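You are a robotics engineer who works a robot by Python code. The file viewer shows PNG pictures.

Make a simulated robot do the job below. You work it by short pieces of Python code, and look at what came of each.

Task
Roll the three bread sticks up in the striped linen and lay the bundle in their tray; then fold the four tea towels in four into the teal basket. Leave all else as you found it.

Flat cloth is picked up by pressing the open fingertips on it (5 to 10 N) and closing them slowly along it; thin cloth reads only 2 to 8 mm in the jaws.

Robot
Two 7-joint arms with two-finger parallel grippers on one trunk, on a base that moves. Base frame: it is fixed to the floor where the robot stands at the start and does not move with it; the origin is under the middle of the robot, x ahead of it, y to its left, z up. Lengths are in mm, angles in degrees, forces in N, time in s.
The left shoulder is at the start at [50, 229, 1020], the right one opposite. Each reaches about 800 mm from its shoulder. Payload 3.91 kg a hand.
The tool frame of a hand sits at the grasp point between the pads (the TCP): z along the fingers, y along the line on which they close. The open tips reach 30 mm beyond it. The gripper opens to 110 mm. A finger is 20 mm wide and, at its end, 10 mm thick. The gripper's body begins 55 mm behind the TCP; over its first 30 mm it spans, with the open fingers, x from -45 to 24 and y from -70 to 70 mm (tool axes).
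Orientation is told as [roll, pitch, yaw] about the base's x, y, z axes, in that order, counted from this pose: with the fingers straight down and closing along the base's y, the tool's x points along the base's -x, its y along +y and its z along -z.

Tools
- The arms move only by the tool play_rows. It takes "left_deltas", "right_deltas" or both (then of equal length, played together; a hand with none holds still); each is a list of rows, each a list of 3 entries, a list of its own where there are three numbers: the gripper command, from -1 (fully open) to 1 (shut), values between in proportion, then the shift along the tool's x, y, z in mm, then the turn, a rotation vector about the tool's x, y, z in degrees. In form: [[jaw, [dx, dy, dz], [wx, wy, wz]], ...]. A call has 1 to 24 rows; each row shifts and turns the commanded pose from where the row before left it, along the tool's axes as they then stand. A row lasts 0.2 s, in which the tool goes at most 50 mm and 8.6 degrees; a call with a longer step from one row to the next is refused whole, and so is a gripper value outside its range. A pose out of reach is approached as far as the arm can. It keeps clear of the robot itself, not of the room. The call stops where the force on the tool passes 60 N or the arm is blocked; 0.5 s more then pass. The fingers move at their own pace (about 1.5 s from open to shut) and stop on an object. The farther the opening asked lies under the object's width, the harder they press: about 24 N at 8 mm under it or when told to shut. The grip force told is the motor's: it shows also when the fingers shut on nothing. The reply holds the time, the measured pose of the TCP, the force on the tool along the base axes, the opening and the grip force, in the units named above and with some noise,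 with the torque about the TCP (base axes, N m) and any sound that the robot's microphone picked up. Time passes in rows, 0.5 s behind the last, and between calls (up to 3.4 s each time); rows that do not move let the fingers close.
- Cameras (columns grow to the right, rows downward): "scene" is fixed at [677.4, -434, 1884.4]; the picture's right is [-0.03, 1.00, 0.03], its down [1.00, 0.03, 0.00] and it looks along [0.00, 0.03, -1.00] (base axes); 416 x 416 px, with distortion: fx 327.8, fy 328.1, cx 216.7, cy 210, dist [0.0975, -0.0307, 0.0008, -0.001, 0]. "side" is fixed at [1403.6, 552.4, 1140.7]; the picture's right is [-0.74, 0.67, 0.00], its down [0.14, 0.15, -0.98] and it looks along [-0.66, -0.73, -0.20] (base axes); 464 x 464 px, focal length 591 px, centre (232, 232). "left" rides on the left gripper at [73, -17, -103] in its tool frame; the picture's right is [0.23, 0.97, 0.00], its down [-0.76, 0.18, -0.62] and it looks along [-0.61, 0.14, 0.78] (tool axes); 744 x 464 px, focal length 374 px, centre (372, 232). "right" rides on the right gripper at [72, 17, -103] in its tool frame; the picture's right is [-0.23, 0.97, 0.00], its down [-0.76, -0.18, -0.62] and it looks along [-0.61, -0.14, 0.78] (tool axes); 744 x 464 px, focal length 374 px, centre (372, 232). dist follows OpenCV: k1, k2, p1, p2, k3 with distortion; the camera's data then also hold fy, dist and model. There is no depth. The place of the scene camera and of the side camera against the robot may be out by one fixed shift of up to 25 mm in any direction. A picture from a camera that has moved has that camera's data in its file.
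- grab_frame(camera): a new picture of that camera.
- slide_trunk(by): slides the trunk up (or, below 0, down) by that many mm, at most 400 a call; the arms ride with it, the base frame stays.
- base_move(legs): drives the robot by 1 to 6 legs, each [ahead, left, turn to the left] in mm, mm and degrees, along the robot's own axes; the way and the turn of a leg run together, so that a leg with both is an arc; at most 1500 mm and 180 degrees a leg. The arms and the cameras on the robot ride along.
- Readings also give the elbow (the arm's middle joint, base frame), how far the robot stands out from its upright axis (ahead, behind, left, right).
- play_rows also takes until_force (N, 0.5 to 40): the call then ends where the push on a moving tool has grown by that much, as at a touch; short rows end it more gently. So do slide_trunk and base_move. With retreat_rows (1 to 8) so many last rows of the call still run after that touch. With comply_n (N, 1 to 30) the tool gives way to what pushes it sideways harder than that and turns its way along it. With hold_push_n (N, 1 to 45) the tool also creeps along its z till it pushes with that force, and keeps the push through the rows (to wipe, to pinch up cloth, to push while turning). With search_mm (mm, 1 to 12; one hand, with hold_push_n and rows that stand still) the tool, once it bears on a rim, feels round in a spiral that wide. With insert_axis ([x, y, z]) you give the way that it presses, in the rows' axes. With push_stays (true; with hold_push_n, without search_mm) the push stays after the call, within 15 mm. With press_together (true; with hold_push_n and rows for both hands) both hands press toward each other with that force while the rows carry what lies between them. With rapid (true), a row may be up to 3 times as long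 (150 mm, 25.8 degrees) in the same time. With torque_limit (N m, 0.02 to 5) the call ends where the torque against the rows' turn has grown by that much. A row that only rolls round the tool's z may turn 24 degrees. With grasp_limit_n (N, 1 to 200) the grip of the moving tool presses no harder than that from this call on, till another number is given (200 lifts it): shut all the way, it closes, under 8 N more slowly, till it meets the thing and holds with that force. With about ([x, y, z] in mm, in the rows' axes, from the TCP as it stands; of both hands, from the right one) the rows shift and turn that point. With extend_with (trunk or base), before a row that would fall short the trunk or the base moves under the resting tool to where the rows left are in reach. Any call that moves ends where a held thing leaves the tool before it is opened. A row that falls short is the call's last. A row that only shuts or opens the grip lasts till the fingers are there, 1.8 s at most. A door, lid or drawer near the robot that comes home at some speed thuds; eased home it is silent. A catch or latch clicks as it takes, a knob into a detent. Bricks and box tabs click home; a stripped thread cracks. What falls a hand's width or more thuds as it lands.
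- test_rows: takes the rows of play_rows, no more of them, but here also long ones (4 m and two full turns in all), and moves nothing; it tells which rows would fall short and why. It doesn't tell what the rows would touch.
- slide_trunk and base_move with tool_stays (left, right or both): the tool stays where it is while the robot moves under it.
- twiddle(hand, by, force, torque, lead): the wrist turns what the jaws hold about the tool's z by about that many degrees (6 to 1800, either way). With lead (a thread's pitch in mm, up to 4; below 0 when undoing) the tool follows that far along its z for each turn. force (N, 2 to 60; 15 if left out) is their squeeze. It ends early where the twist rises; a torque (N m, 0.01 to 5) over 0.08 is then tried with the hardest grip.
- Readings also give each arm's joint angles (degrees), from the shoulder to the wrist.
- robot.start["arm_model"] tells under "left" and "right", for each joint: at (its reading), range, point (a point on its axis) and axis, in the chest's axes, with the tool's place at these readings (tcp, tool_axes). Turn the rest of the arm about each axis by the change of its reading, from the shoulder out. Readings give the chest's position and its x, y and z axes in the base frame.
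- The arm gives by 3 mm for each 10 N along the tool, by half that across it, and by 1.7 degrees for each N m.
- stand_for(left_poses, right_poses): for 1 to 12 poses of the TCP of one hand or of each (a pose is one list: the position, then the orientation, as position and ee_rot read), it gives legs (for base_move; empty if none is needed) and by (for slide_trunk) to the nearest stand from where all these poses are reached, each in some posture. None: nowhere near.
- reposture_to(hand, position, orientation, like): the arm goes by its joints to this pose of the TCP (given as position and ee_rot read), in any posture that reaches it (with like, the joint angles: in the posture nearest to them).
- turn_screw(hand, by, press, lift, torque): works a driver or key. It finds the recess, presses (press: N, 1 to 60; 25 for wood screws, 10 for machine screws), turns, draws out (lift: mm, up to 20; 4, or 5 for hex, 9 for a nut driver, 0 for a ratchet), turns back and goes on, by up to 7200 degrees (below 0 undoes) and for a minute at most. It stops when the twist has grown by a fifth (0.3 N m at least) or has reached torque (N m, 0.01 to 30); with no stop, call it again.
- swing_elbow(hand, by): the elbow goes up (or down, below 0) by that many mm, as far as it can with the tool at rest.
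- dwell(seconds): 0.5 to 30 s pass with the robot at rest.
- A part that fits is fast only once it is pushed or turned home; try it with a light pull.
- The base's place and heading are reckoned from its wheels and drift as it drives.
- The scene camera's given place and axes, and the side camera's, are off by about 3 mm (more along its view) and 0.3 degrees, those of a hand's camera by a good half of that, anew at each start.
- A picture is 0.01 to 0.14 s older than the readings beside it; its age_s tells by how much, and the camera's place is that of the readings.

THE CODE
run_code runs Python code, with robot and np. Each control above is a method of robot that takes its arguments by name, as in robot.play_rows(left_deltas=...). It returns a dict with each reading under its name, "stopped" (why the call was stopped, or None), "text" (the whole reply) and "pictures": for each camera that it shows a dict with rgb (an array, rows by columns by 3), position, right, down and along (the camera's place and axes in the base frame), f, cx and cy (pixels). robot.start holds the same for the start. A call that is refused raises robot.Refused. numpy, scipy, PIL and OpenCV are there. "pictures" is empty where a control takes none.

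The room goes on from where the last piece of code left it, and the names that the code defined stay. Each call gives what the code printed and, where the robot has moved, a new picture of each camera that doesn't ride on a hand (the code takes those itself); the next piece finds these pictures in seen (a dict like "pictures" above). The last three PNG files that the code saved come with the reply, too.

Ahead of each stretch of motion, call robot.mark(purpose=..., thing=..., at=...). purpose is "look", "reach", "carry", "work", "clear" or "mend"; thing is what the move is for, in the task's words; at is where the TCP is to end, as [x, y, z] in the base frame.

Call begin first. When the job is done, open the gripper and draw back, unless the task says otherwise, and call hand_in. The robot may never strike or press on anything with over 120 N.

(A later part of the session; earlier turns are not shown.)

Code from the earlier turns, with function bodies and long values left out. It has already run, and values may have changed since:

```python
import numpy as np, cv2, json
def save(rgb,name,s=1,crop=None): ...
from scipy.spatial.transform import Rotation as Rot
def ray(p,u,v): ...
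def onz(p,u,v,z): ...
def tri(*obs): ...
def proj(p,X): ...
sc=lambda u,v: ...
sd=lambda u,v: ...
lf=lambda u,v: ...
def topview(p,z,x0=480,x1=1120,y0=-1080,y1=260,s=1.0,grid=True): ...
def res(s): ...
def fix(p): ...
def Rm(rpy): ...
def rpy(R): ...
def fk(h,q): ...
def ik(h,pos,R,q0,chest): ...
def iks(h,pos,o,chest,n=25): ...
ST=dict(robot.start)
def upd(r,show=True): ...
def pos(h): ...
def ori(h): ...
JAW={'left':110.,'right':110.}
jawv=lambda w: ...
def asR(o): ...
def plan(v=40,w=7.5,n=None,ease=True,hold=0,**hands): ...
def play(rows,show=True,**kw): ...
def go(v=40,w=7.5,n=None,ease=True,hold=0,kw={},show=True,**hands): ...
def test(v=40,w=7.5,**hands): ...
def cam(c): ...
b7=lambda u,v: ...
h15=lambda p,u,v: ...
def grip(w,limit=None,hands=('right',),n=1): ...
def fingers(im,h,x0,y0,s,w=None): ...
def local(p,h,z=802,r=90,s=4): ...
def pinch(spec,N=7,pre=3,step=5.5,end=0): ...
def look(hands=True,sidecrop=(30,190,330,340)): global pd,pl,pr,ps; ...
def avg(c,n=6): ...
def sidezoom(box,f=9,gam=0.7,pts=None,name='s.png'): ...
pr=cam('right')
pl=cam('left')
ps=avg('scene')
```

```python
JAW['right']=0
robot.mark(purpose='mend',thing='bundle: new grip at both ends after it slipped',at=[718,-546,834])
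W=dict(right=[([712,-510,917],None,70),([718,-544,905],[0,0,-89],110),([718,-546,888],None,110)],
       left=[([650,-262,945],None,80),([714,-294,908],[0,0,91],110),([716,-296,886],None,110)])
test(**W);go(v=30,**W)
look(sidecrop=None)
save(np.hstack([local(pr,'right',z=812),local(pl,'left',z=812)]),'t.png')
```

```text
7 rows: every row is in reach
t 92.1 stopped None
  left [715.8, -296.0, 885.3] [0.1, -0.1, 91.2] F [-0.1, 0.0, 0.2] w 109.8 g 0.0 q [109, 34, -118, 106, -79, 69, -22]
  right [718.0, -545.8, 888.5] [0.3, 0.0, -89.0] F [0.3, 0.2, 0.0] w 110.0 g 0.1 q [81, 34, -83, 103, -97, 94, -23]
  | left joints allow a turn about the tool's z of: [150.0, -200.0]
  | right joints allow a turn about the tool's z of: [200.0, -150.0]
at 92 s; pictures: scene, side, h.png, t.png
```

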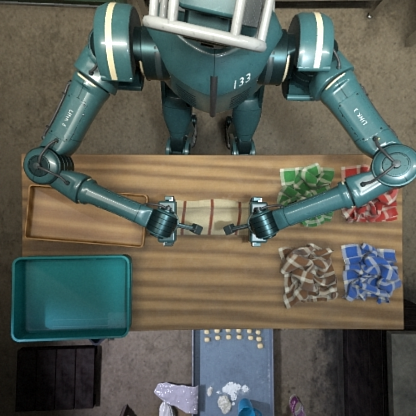

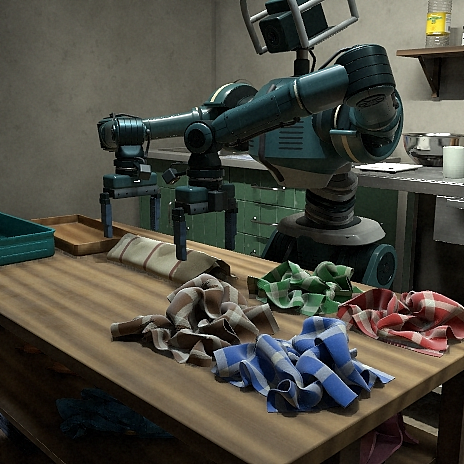

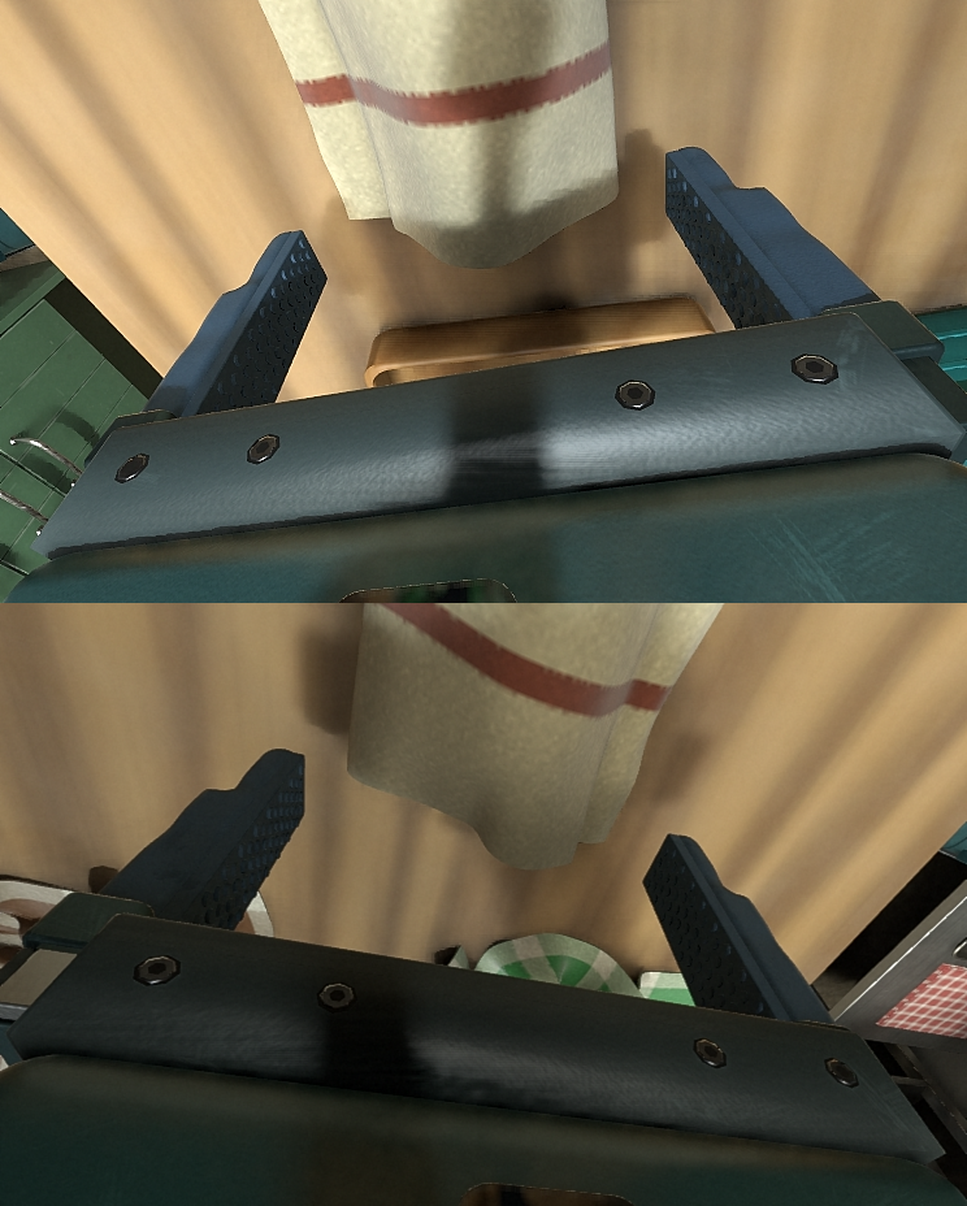

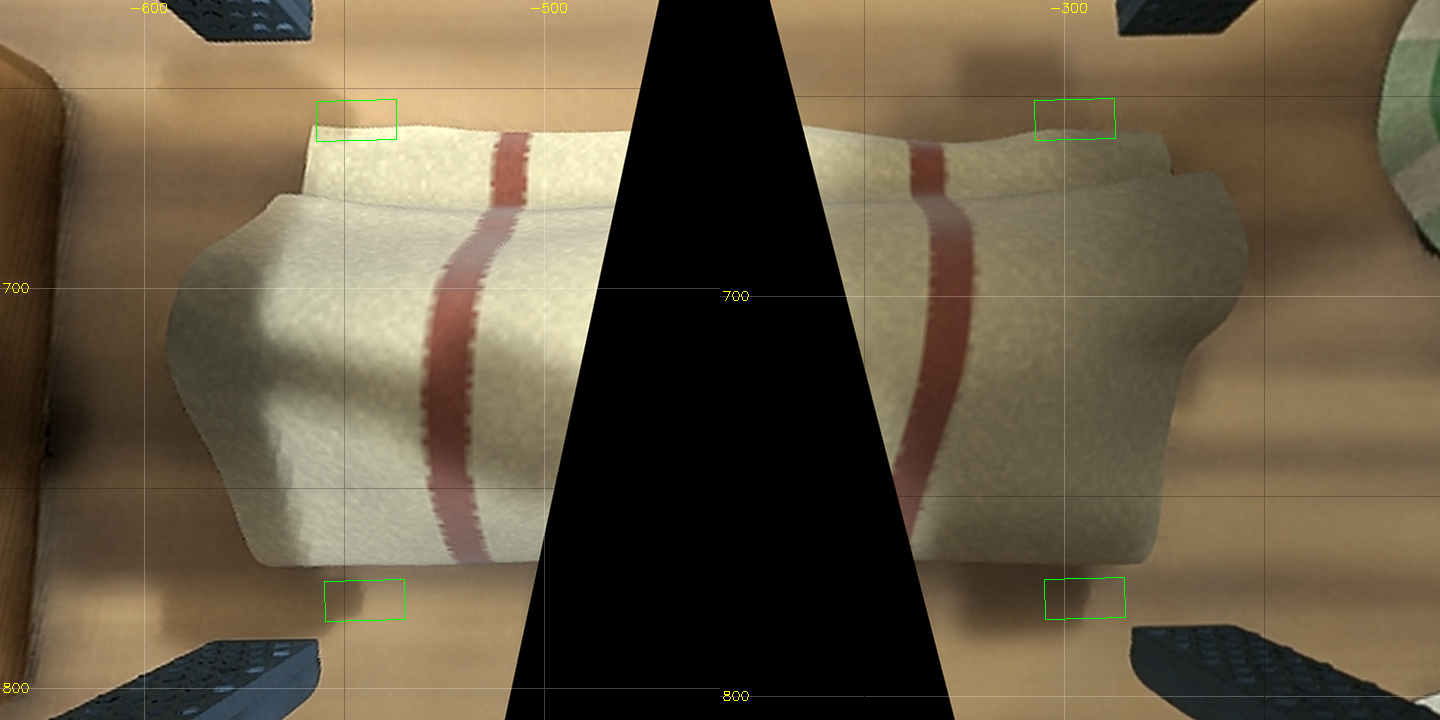

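```python
go(v=18,right=[([717,-544,833],None,110)],left=[([715.5,-301,830.7],None,110)])
ws=list(np.linspace(110,14,13)[1:])+[0,0,0]
play({h+'_deltas':[[jawv(w),[0,0,0],[0,0,0]] for w in ws] for h in('left','right')},grasp_limit_n=200)
look()
save(topview(ps,815,600,820,-620,-220,3),'top.png')
```

```text
t 93.6 stopped None
  left [715.9, -301.3, 831.3] [0.1, -0.1, 91.3] F [0.3, 0.2, 0.6] w 109.8 g 0.1 q [103, 31, -121, 103, -84, 64, -20]
  right [716.5, -544.1, 833.3] [0.2, 0.1, -89.0] F [0.4, 0.1, 0.7] w 109.9 g 0.0 q [76, 33, -86, 102, -102, 88, -23]
  | left joints allow a turn about the tool's z of: [150.0, -200.0]
  | right joints allow a turn about the tool's z of: [200.0, -150.0]
t 104.2 stopped None
  left [715.2, -300.5, 832.0] [-0.1, 0.2, 91.1] F [0.0, 0.7, 2.8] w 6.5 g 19.2 q [103, 32, -121, 104, -85, 64, -20]
  right [716.2, -543.8, 833.4] [0.3, 0.3, -89.1] F [0.2, -0.2, 2.2] w 6.8 g 9.8 q [76, 34, -86, 102, -102, 88, -23]
  | left joints allow a turn about the tool's z of: [150.0, -200.0]
  | right joints allow a turn about the tool's z of: [200.0, -150.0]
at 105 s; pictures: scene, side, h.png, s.png, top.png
```

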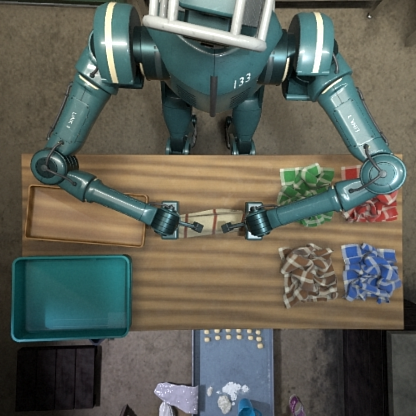

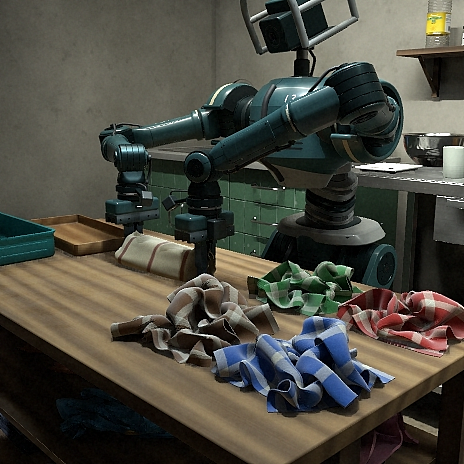

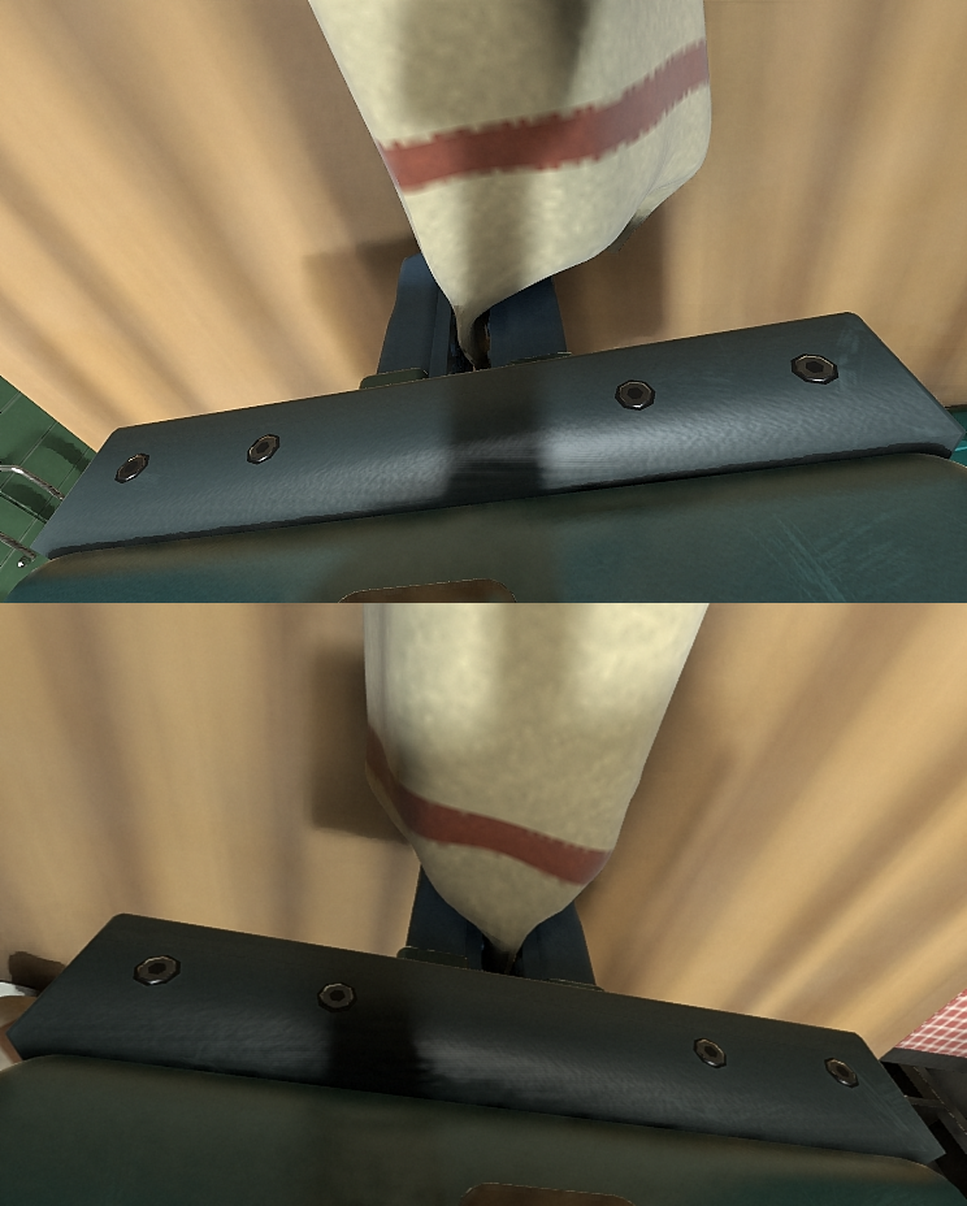

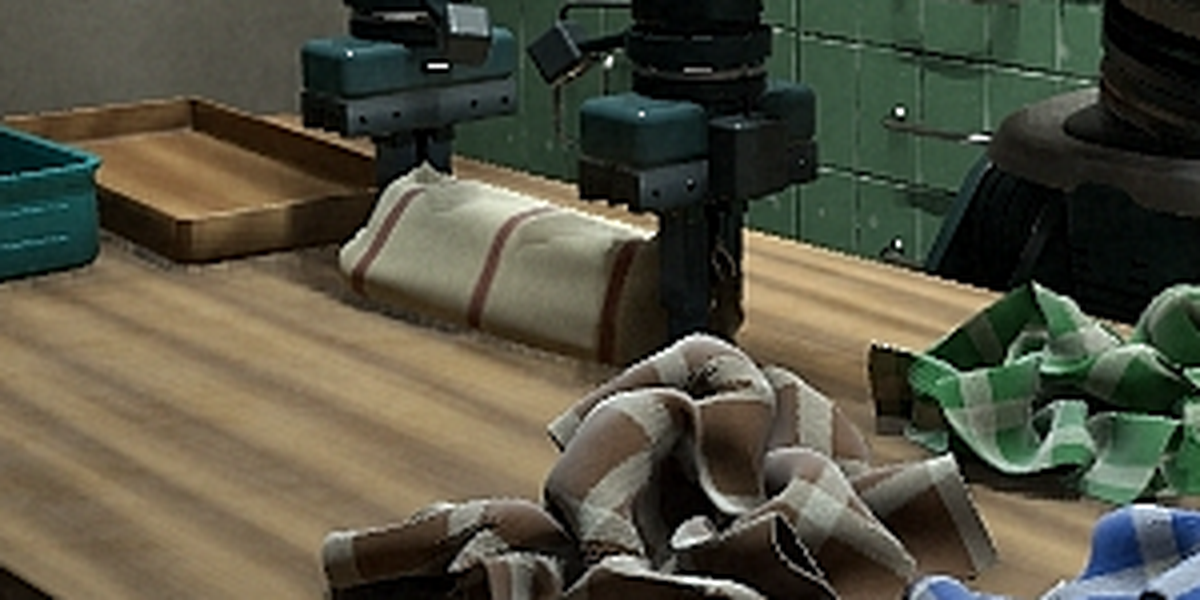

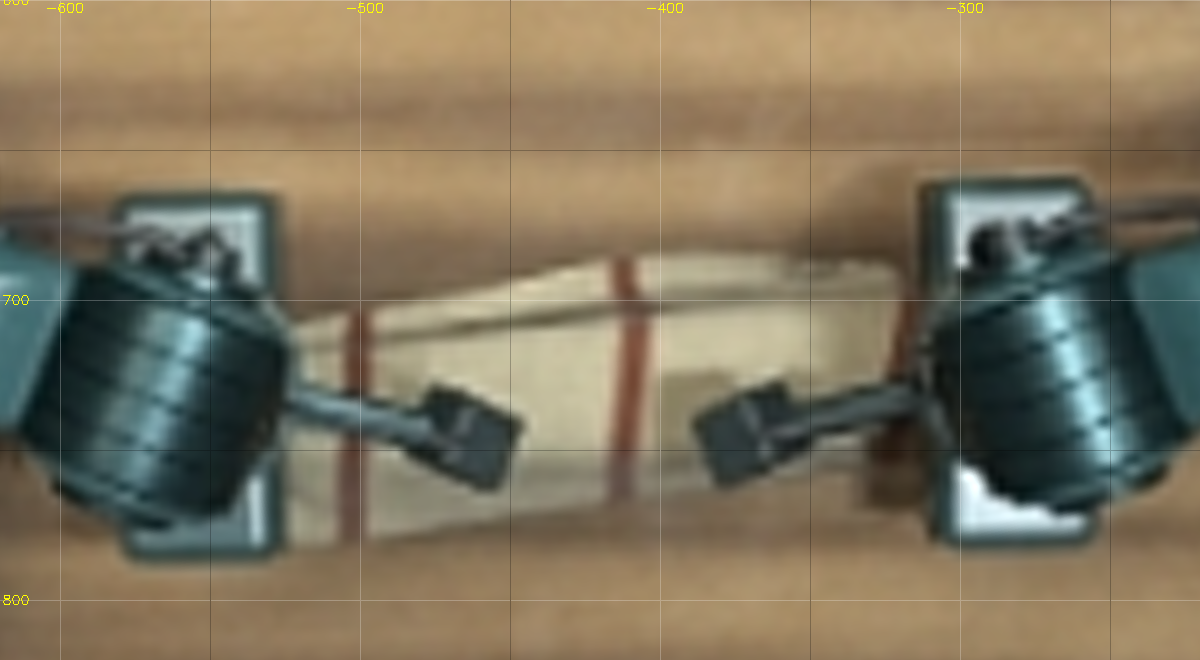

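```python
robot.mark(purpose='carry',thing='bundle',at=[722,-935,845])
go(n=8,hold=2,right=[([718,-545,868],None,0)],left=[([715,-300,866.5],None,0)])
look()
save(topview(ps,840,600,820,-620,-220,3),'top.png')
```

```text
t 106.6 stopped None
  left [716.0, -300.3, 865.8] [-0.1, 0.1, 91.0] F [-0.1, 0.1, -0.5] w 6.5 g 19.1 q [107, 32, -120, 105, -81, 67, -22]
  right [718.1, -544.9, 867.5] [0.2, -0.2, -89.1] F [0.2, -0.2, -0.8] w 4.2 g 24.1 q [79, 34, -84, 103, -99, 92, -23]
  | left joints allow a turn about the tool's z of: [150.0, -200.0]
  | right joints allow a turn about the tool's z of: [200.0, -150.0]
at 107 s; pictures: scene, side, h.png, s.png, top.png
```

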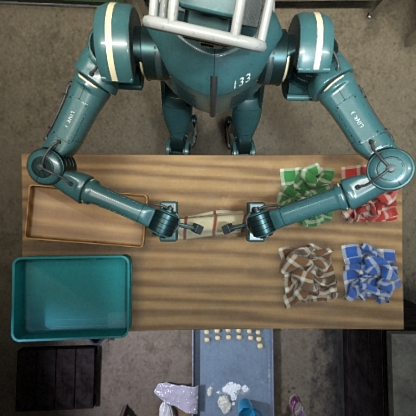

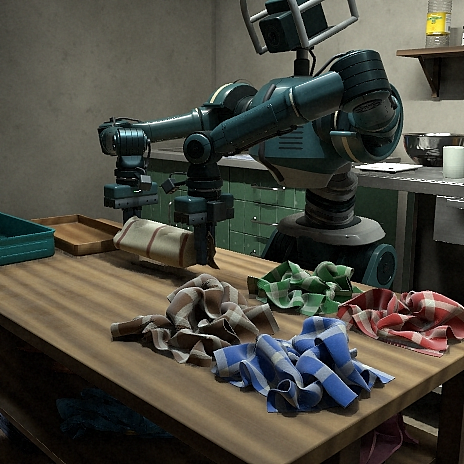

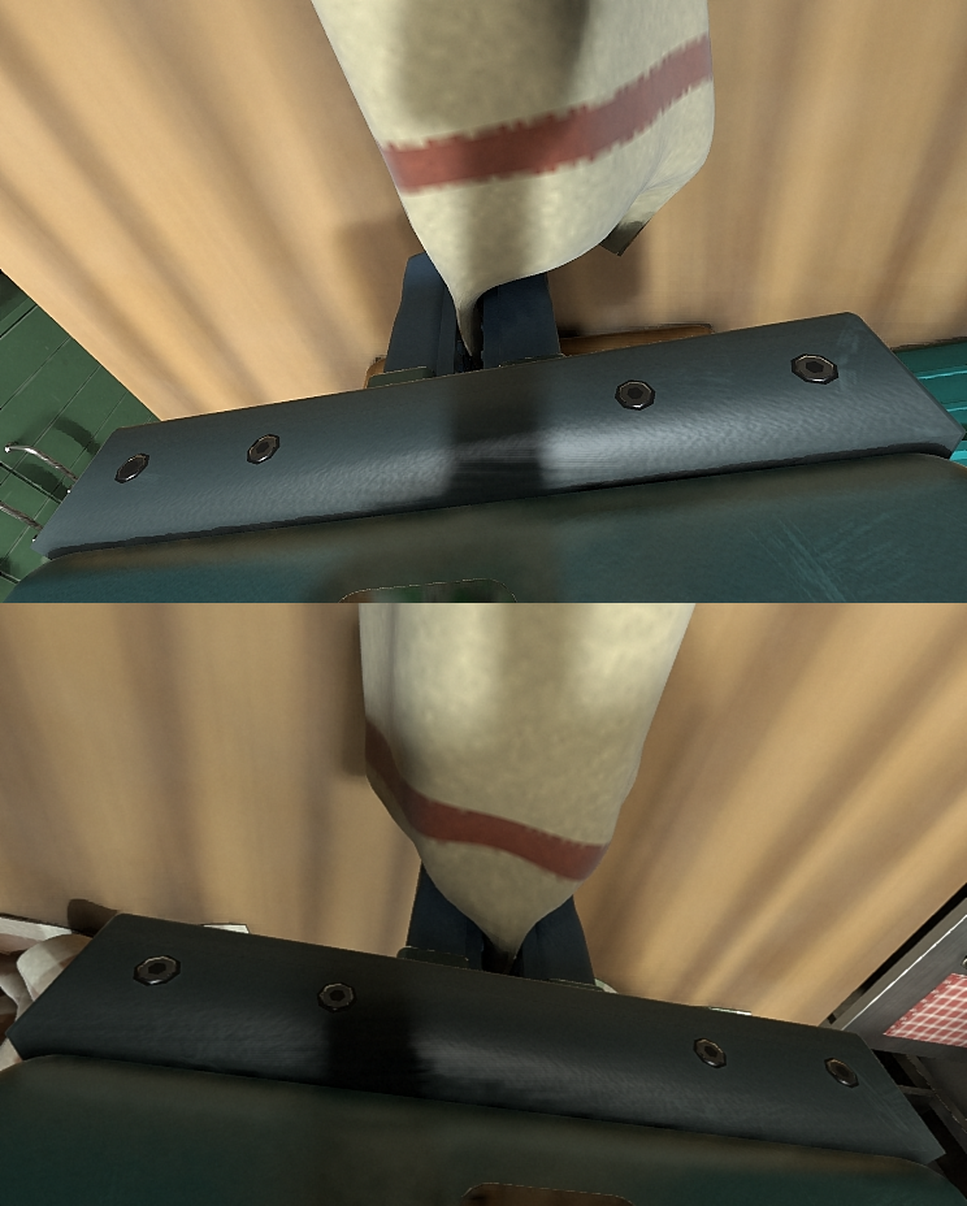

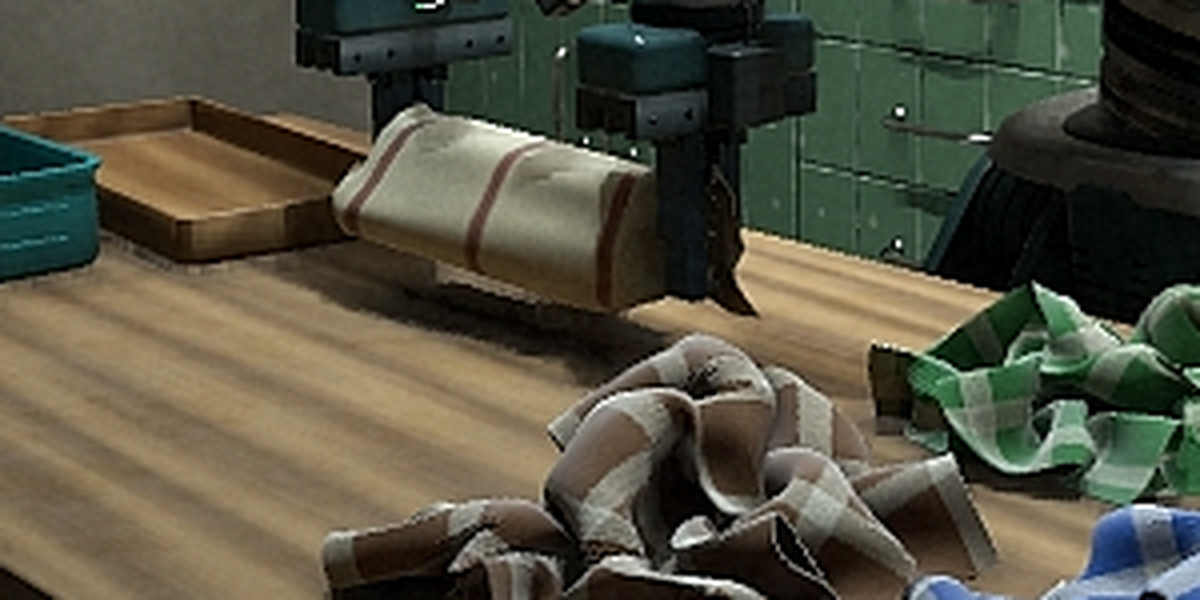

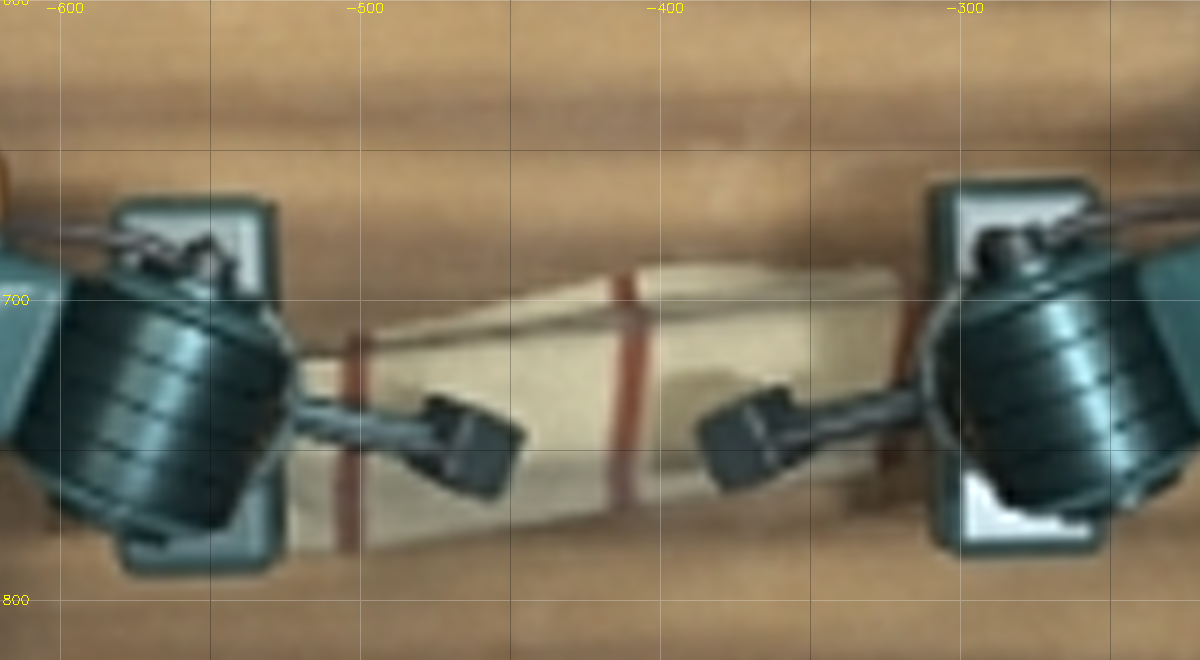

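```python
def rigid(c0,c1,ang,hands=('right','left'),ref=None):
    Rz=Rot.from_euler('z',ang,degrees=True).as_matrix();out={}
    for h in hands:
        p,R=(pos(h),ori(h)) if ref is None else ref[h]
        out[h]=(np.array(c1,float)+Rz@(p-np.array(c0,float)),Rz@R,None)
    return out
c0=[732,-422,867]
seq=[rigid(c0,c,a) for c,a in[([733,-435,900],-1),([735,-500,915],-4),([737,-602,912],-10)]]
W={h:[s[h] for s in seq] for h in('right','left')}
test(v=22,**W);go(v=22,**W)
upd(robot.base_move(legs=[[0,-210,0]]));print(ST['robot x, y, heading'])
look(sidecrop=(0,150,200,300))
save(topview(ps,831,560,900,-1040,-560,2.5),'top.png')
```

```text
12 rows: every row is in reach
t 110.3 stopped None
  left [743.1, -479.7, 910.5] [0.1, 0.2, 81.2] F [-0.2, 0.3, -0.6] w 6.5 g 19.1 q [104, 2, -110, 78, -71, 75, -28]
  right [703.4, -721.3, 911.9] [0.0, 0.2, -98.9] F [0.1, 0.0, -0.6] w 3.9 g 24.4 q [80, 62, -78, 110, -93, 95, -35]
  | left joints allow a turn about the tool's z of: [140.0, -220.0]
  | right joints allow a turn about the tool's z of: [200.0, -130.0]
t 121.5 stopped None
  left [741.3, -687.6, 910.4] [0.1, 0.1, 81.0] F [-0.1, 0.4, -0.5] w 6.5 g 18.9 q [104, 2, -110, 78, -71, 75, -28]
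  right [701.2, -929.1, 912.0] [0.0, 0.1, -99.0] F [-0.1, -0.4, -0.6] w 3.9 g 23.8 q [80, 62, -78, 110, -93, 95, -35]
[276.3, -641.4, -0.4]
at 122 s; pictures: scene, side, h.png, s.png, top.png
```

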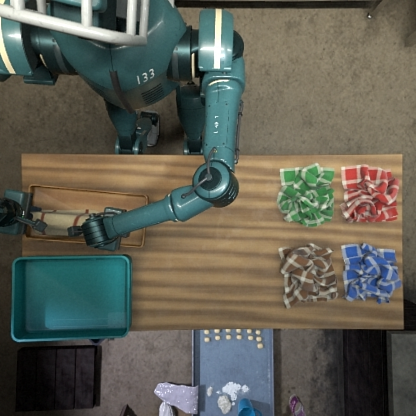

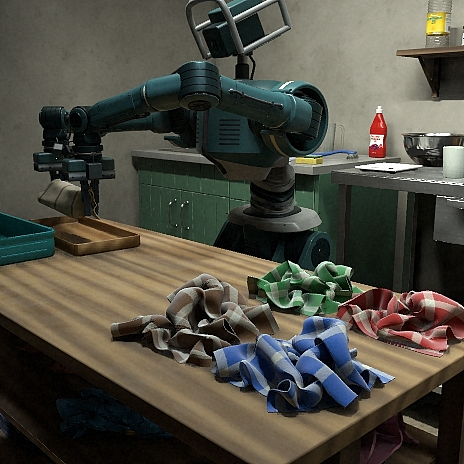

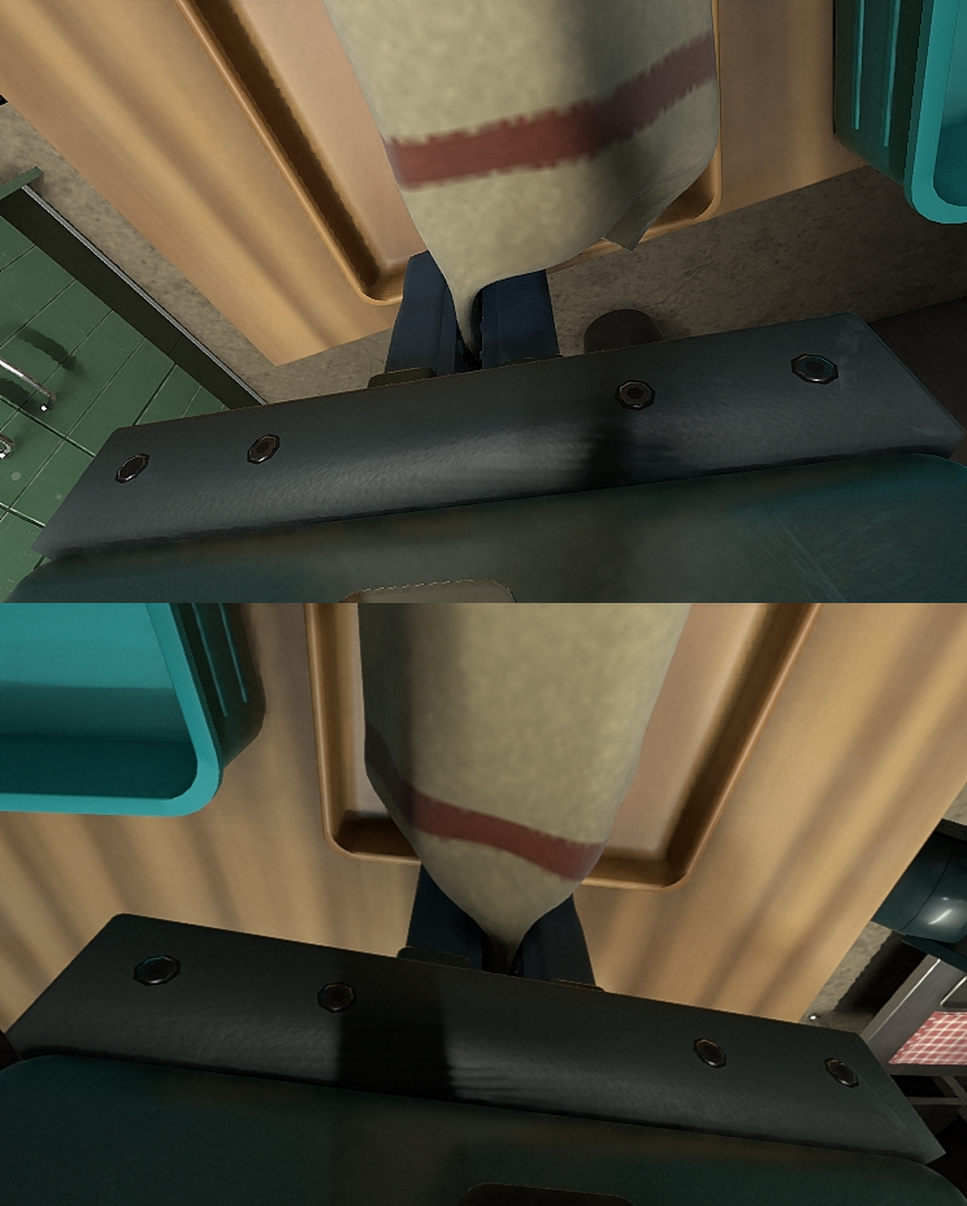

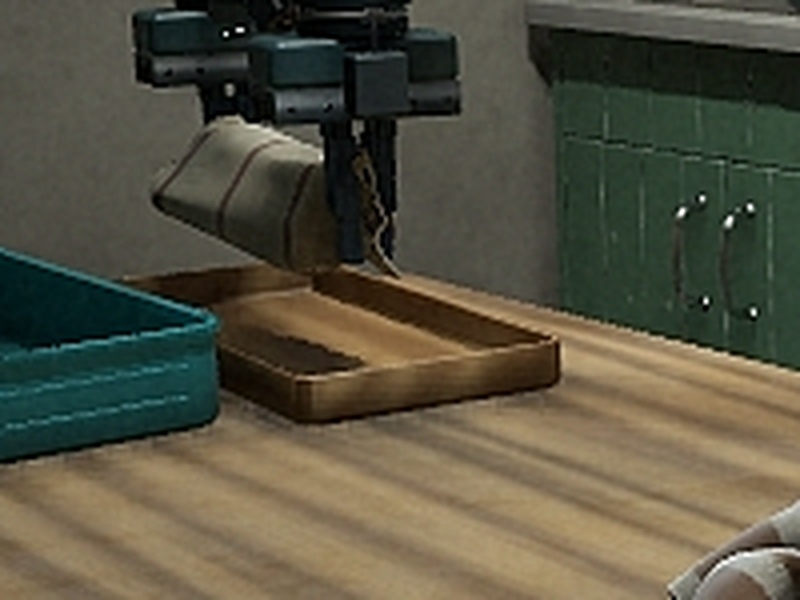

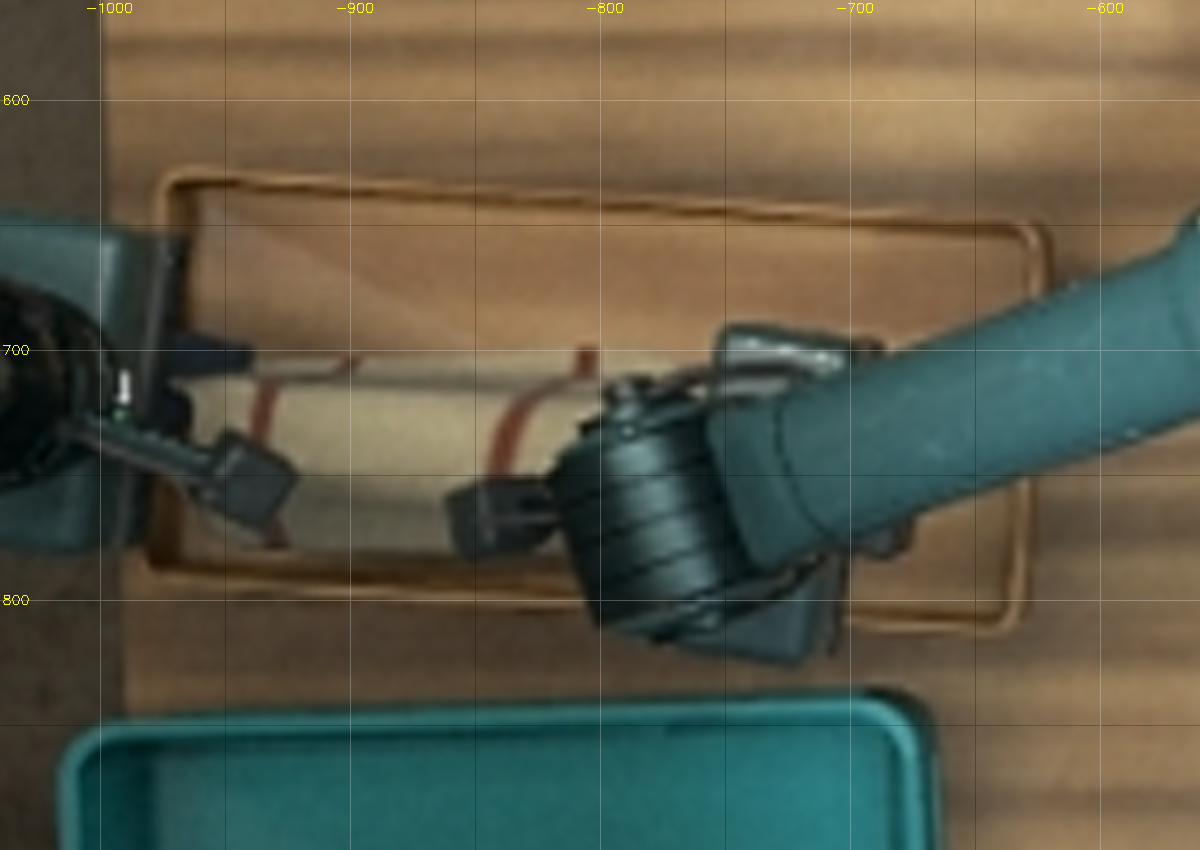

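```python
hR=lambda u,v:(pr,u/1.3-0.12,v/1.3-0.12)
hL=lambda u,v:(pl,u/1.3-0.12,(v-603)/1.3-0.12)
print('right rim',[onz(*hR(*x),831)[:2].round(0) for x in[(368,302),(718,212),(182,0),(716,0)]])
print('left rim',[onz(*hL(*x),831)[:2].round(0) for x in[(328,851),(688,886),(308,605),(818,605)]])
c0=(pos('left')+pos('right'))/2;print(c0)
```

```text
right rim [array([ 622., -975.]), array([ 785., -988.]), array([ 631., -843.]), array([ 792., -908.])]
left rim [array([ 808., -640.]), array([ 642., -633.]), array([ 803., -734.]), array([ 638., -747.])]
[ 721.25 -808.35  911.2 ]
at 122 s; pictures: none, as the robot has not moved
```

```python
seq=[rigid(c0,c0+d,0) for d in[(2,-1,-25),(2,-1,-47),(-7,-1,-60),(-17,-1,-68),(-23,-1,-72)]]
W={h:[s[h] for s in seq] for h in('right','left')}
go(v=10,hold=2,**W)
look(sidecrop=(0,170,180,290))
save(topview(ps,831,560,900,-1040,-560,2.5),'top.png')
```

```text
t 127.9 stopped None
  left [718.6, -688.7, 838.7] [0.0, 0.1, 81.1] F [0.4, 0.3, 0.9] w 6.5 g 18.9 q [98, 2, -114, 82, -77, 68, -22]
  right [678.0, -930.1, 840.2] [0.0, 0.2, -99.0] F [0.4, 0.0, 0.3] w 3.7 g 24.1 q [72, 65, -81, 113, -100, 86, -33]
  | left joints allow a turn about the tool's z of: [150.0, -210.0]
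  | right joints allow a turn about the tool's z of: [200.0, -140.0]
at 128 s; pictures: scene, side, h.png, s.png, top.png
```

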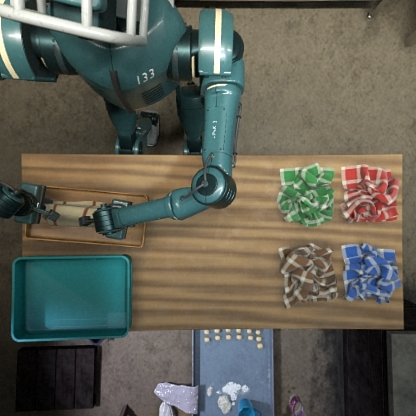

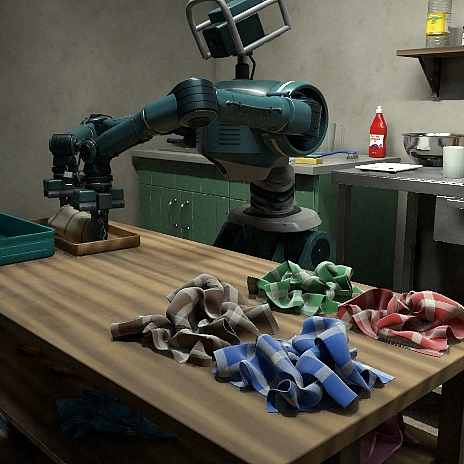

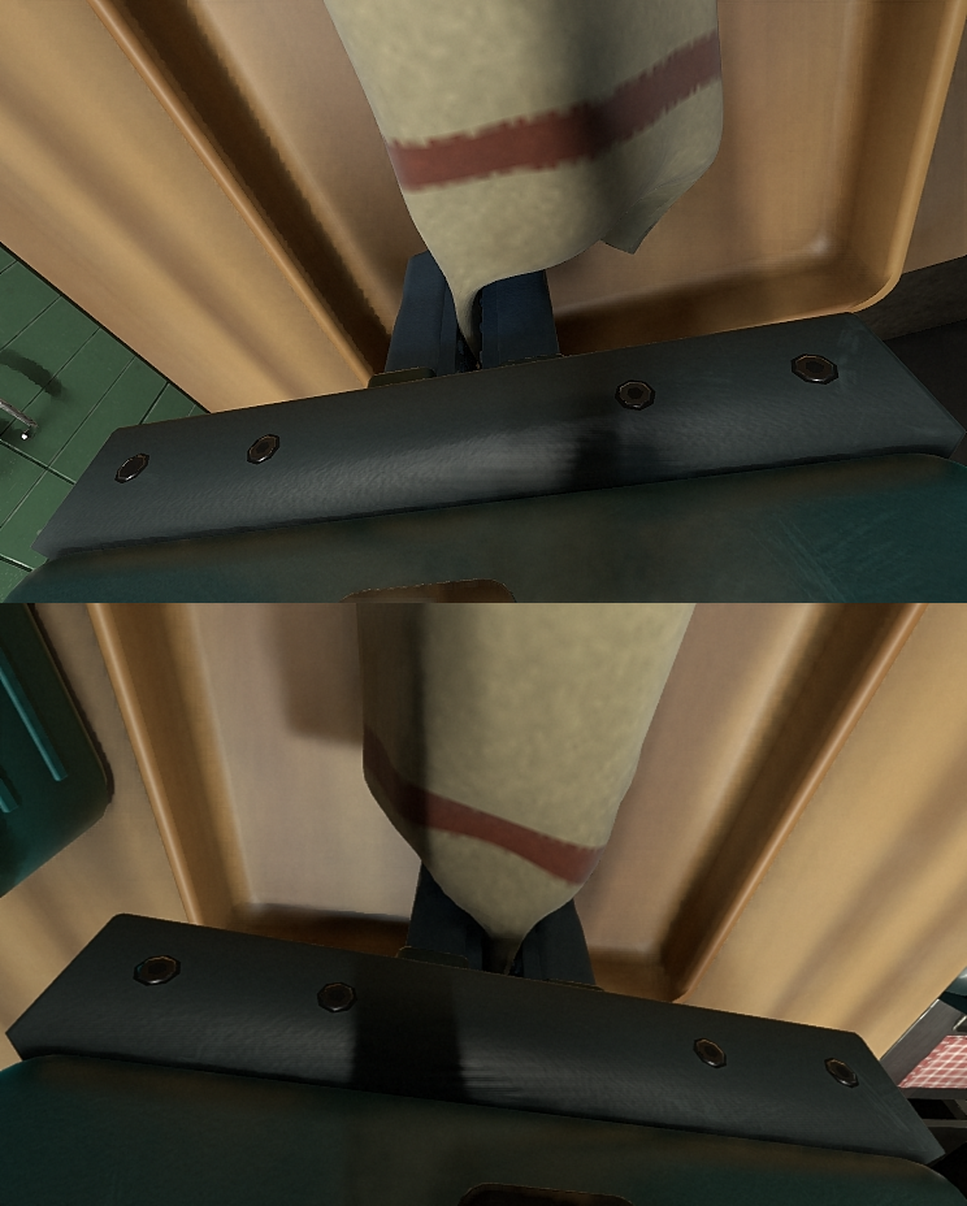

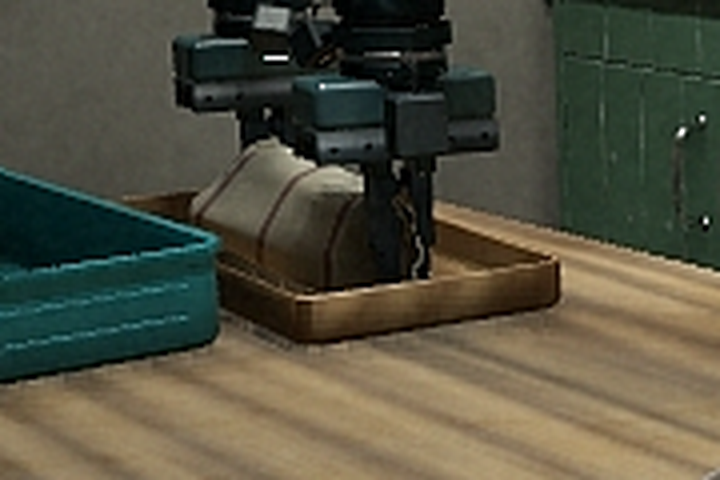

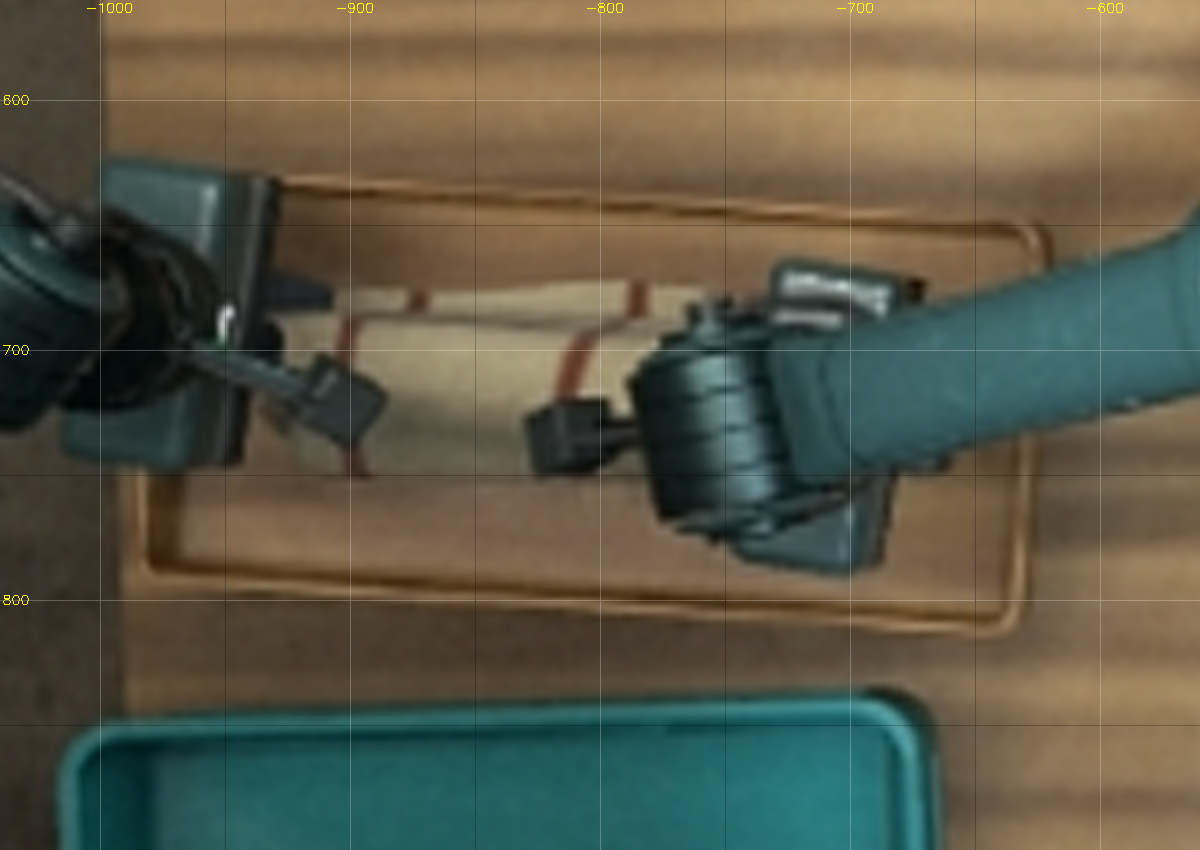

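```python
robot.mark(purpose='clear',thing='bundle',at=[680,-938,950])
a,b=pos('right'),pos('left')
play({h+'_deltas':[[jawv(44),[0,0,0],[0,0,0]]] for h in('left','right')},show=False)
go(v=22,right=[(a+[0,-6,20],None,48),(a+[0,-10,75],None,48),(a+[-15,20,115],None,44)],left=[(b+[0,6,20],None,48),(b+[0,12,75],None,48),(b+[-25,70,118],None,44)])
look(sidecrop=(0,170,180,290))
save(topview(avg('scene'),825,560,900,-1040,-560,2.5),'top.png')
```

```text
t 131.1 stopped None
  left [693.4, -618.0, 957.0] [-0.1, 0.3, 81.0] F [0.0, 0.1, 0.3] w 44.5 g 0.1 q [112, 17, -108, 100, -70, 76, -22]
  right [662.7, -909.2, 955.5] [0.1, 0.1, -99.0] F [0.4, 0.0, 0.1] w 44.7 g 0.0 q [83, 64, -73, 119, -88, 101, -27]
  | left joints allow a turn about the tool's z of: [150.0, -220.0]
  | right joints allow a turn about the tool's z of: [200.0, -140.0]
at 131 s; pictures: scene, side, h.png, s.png, top.png
```

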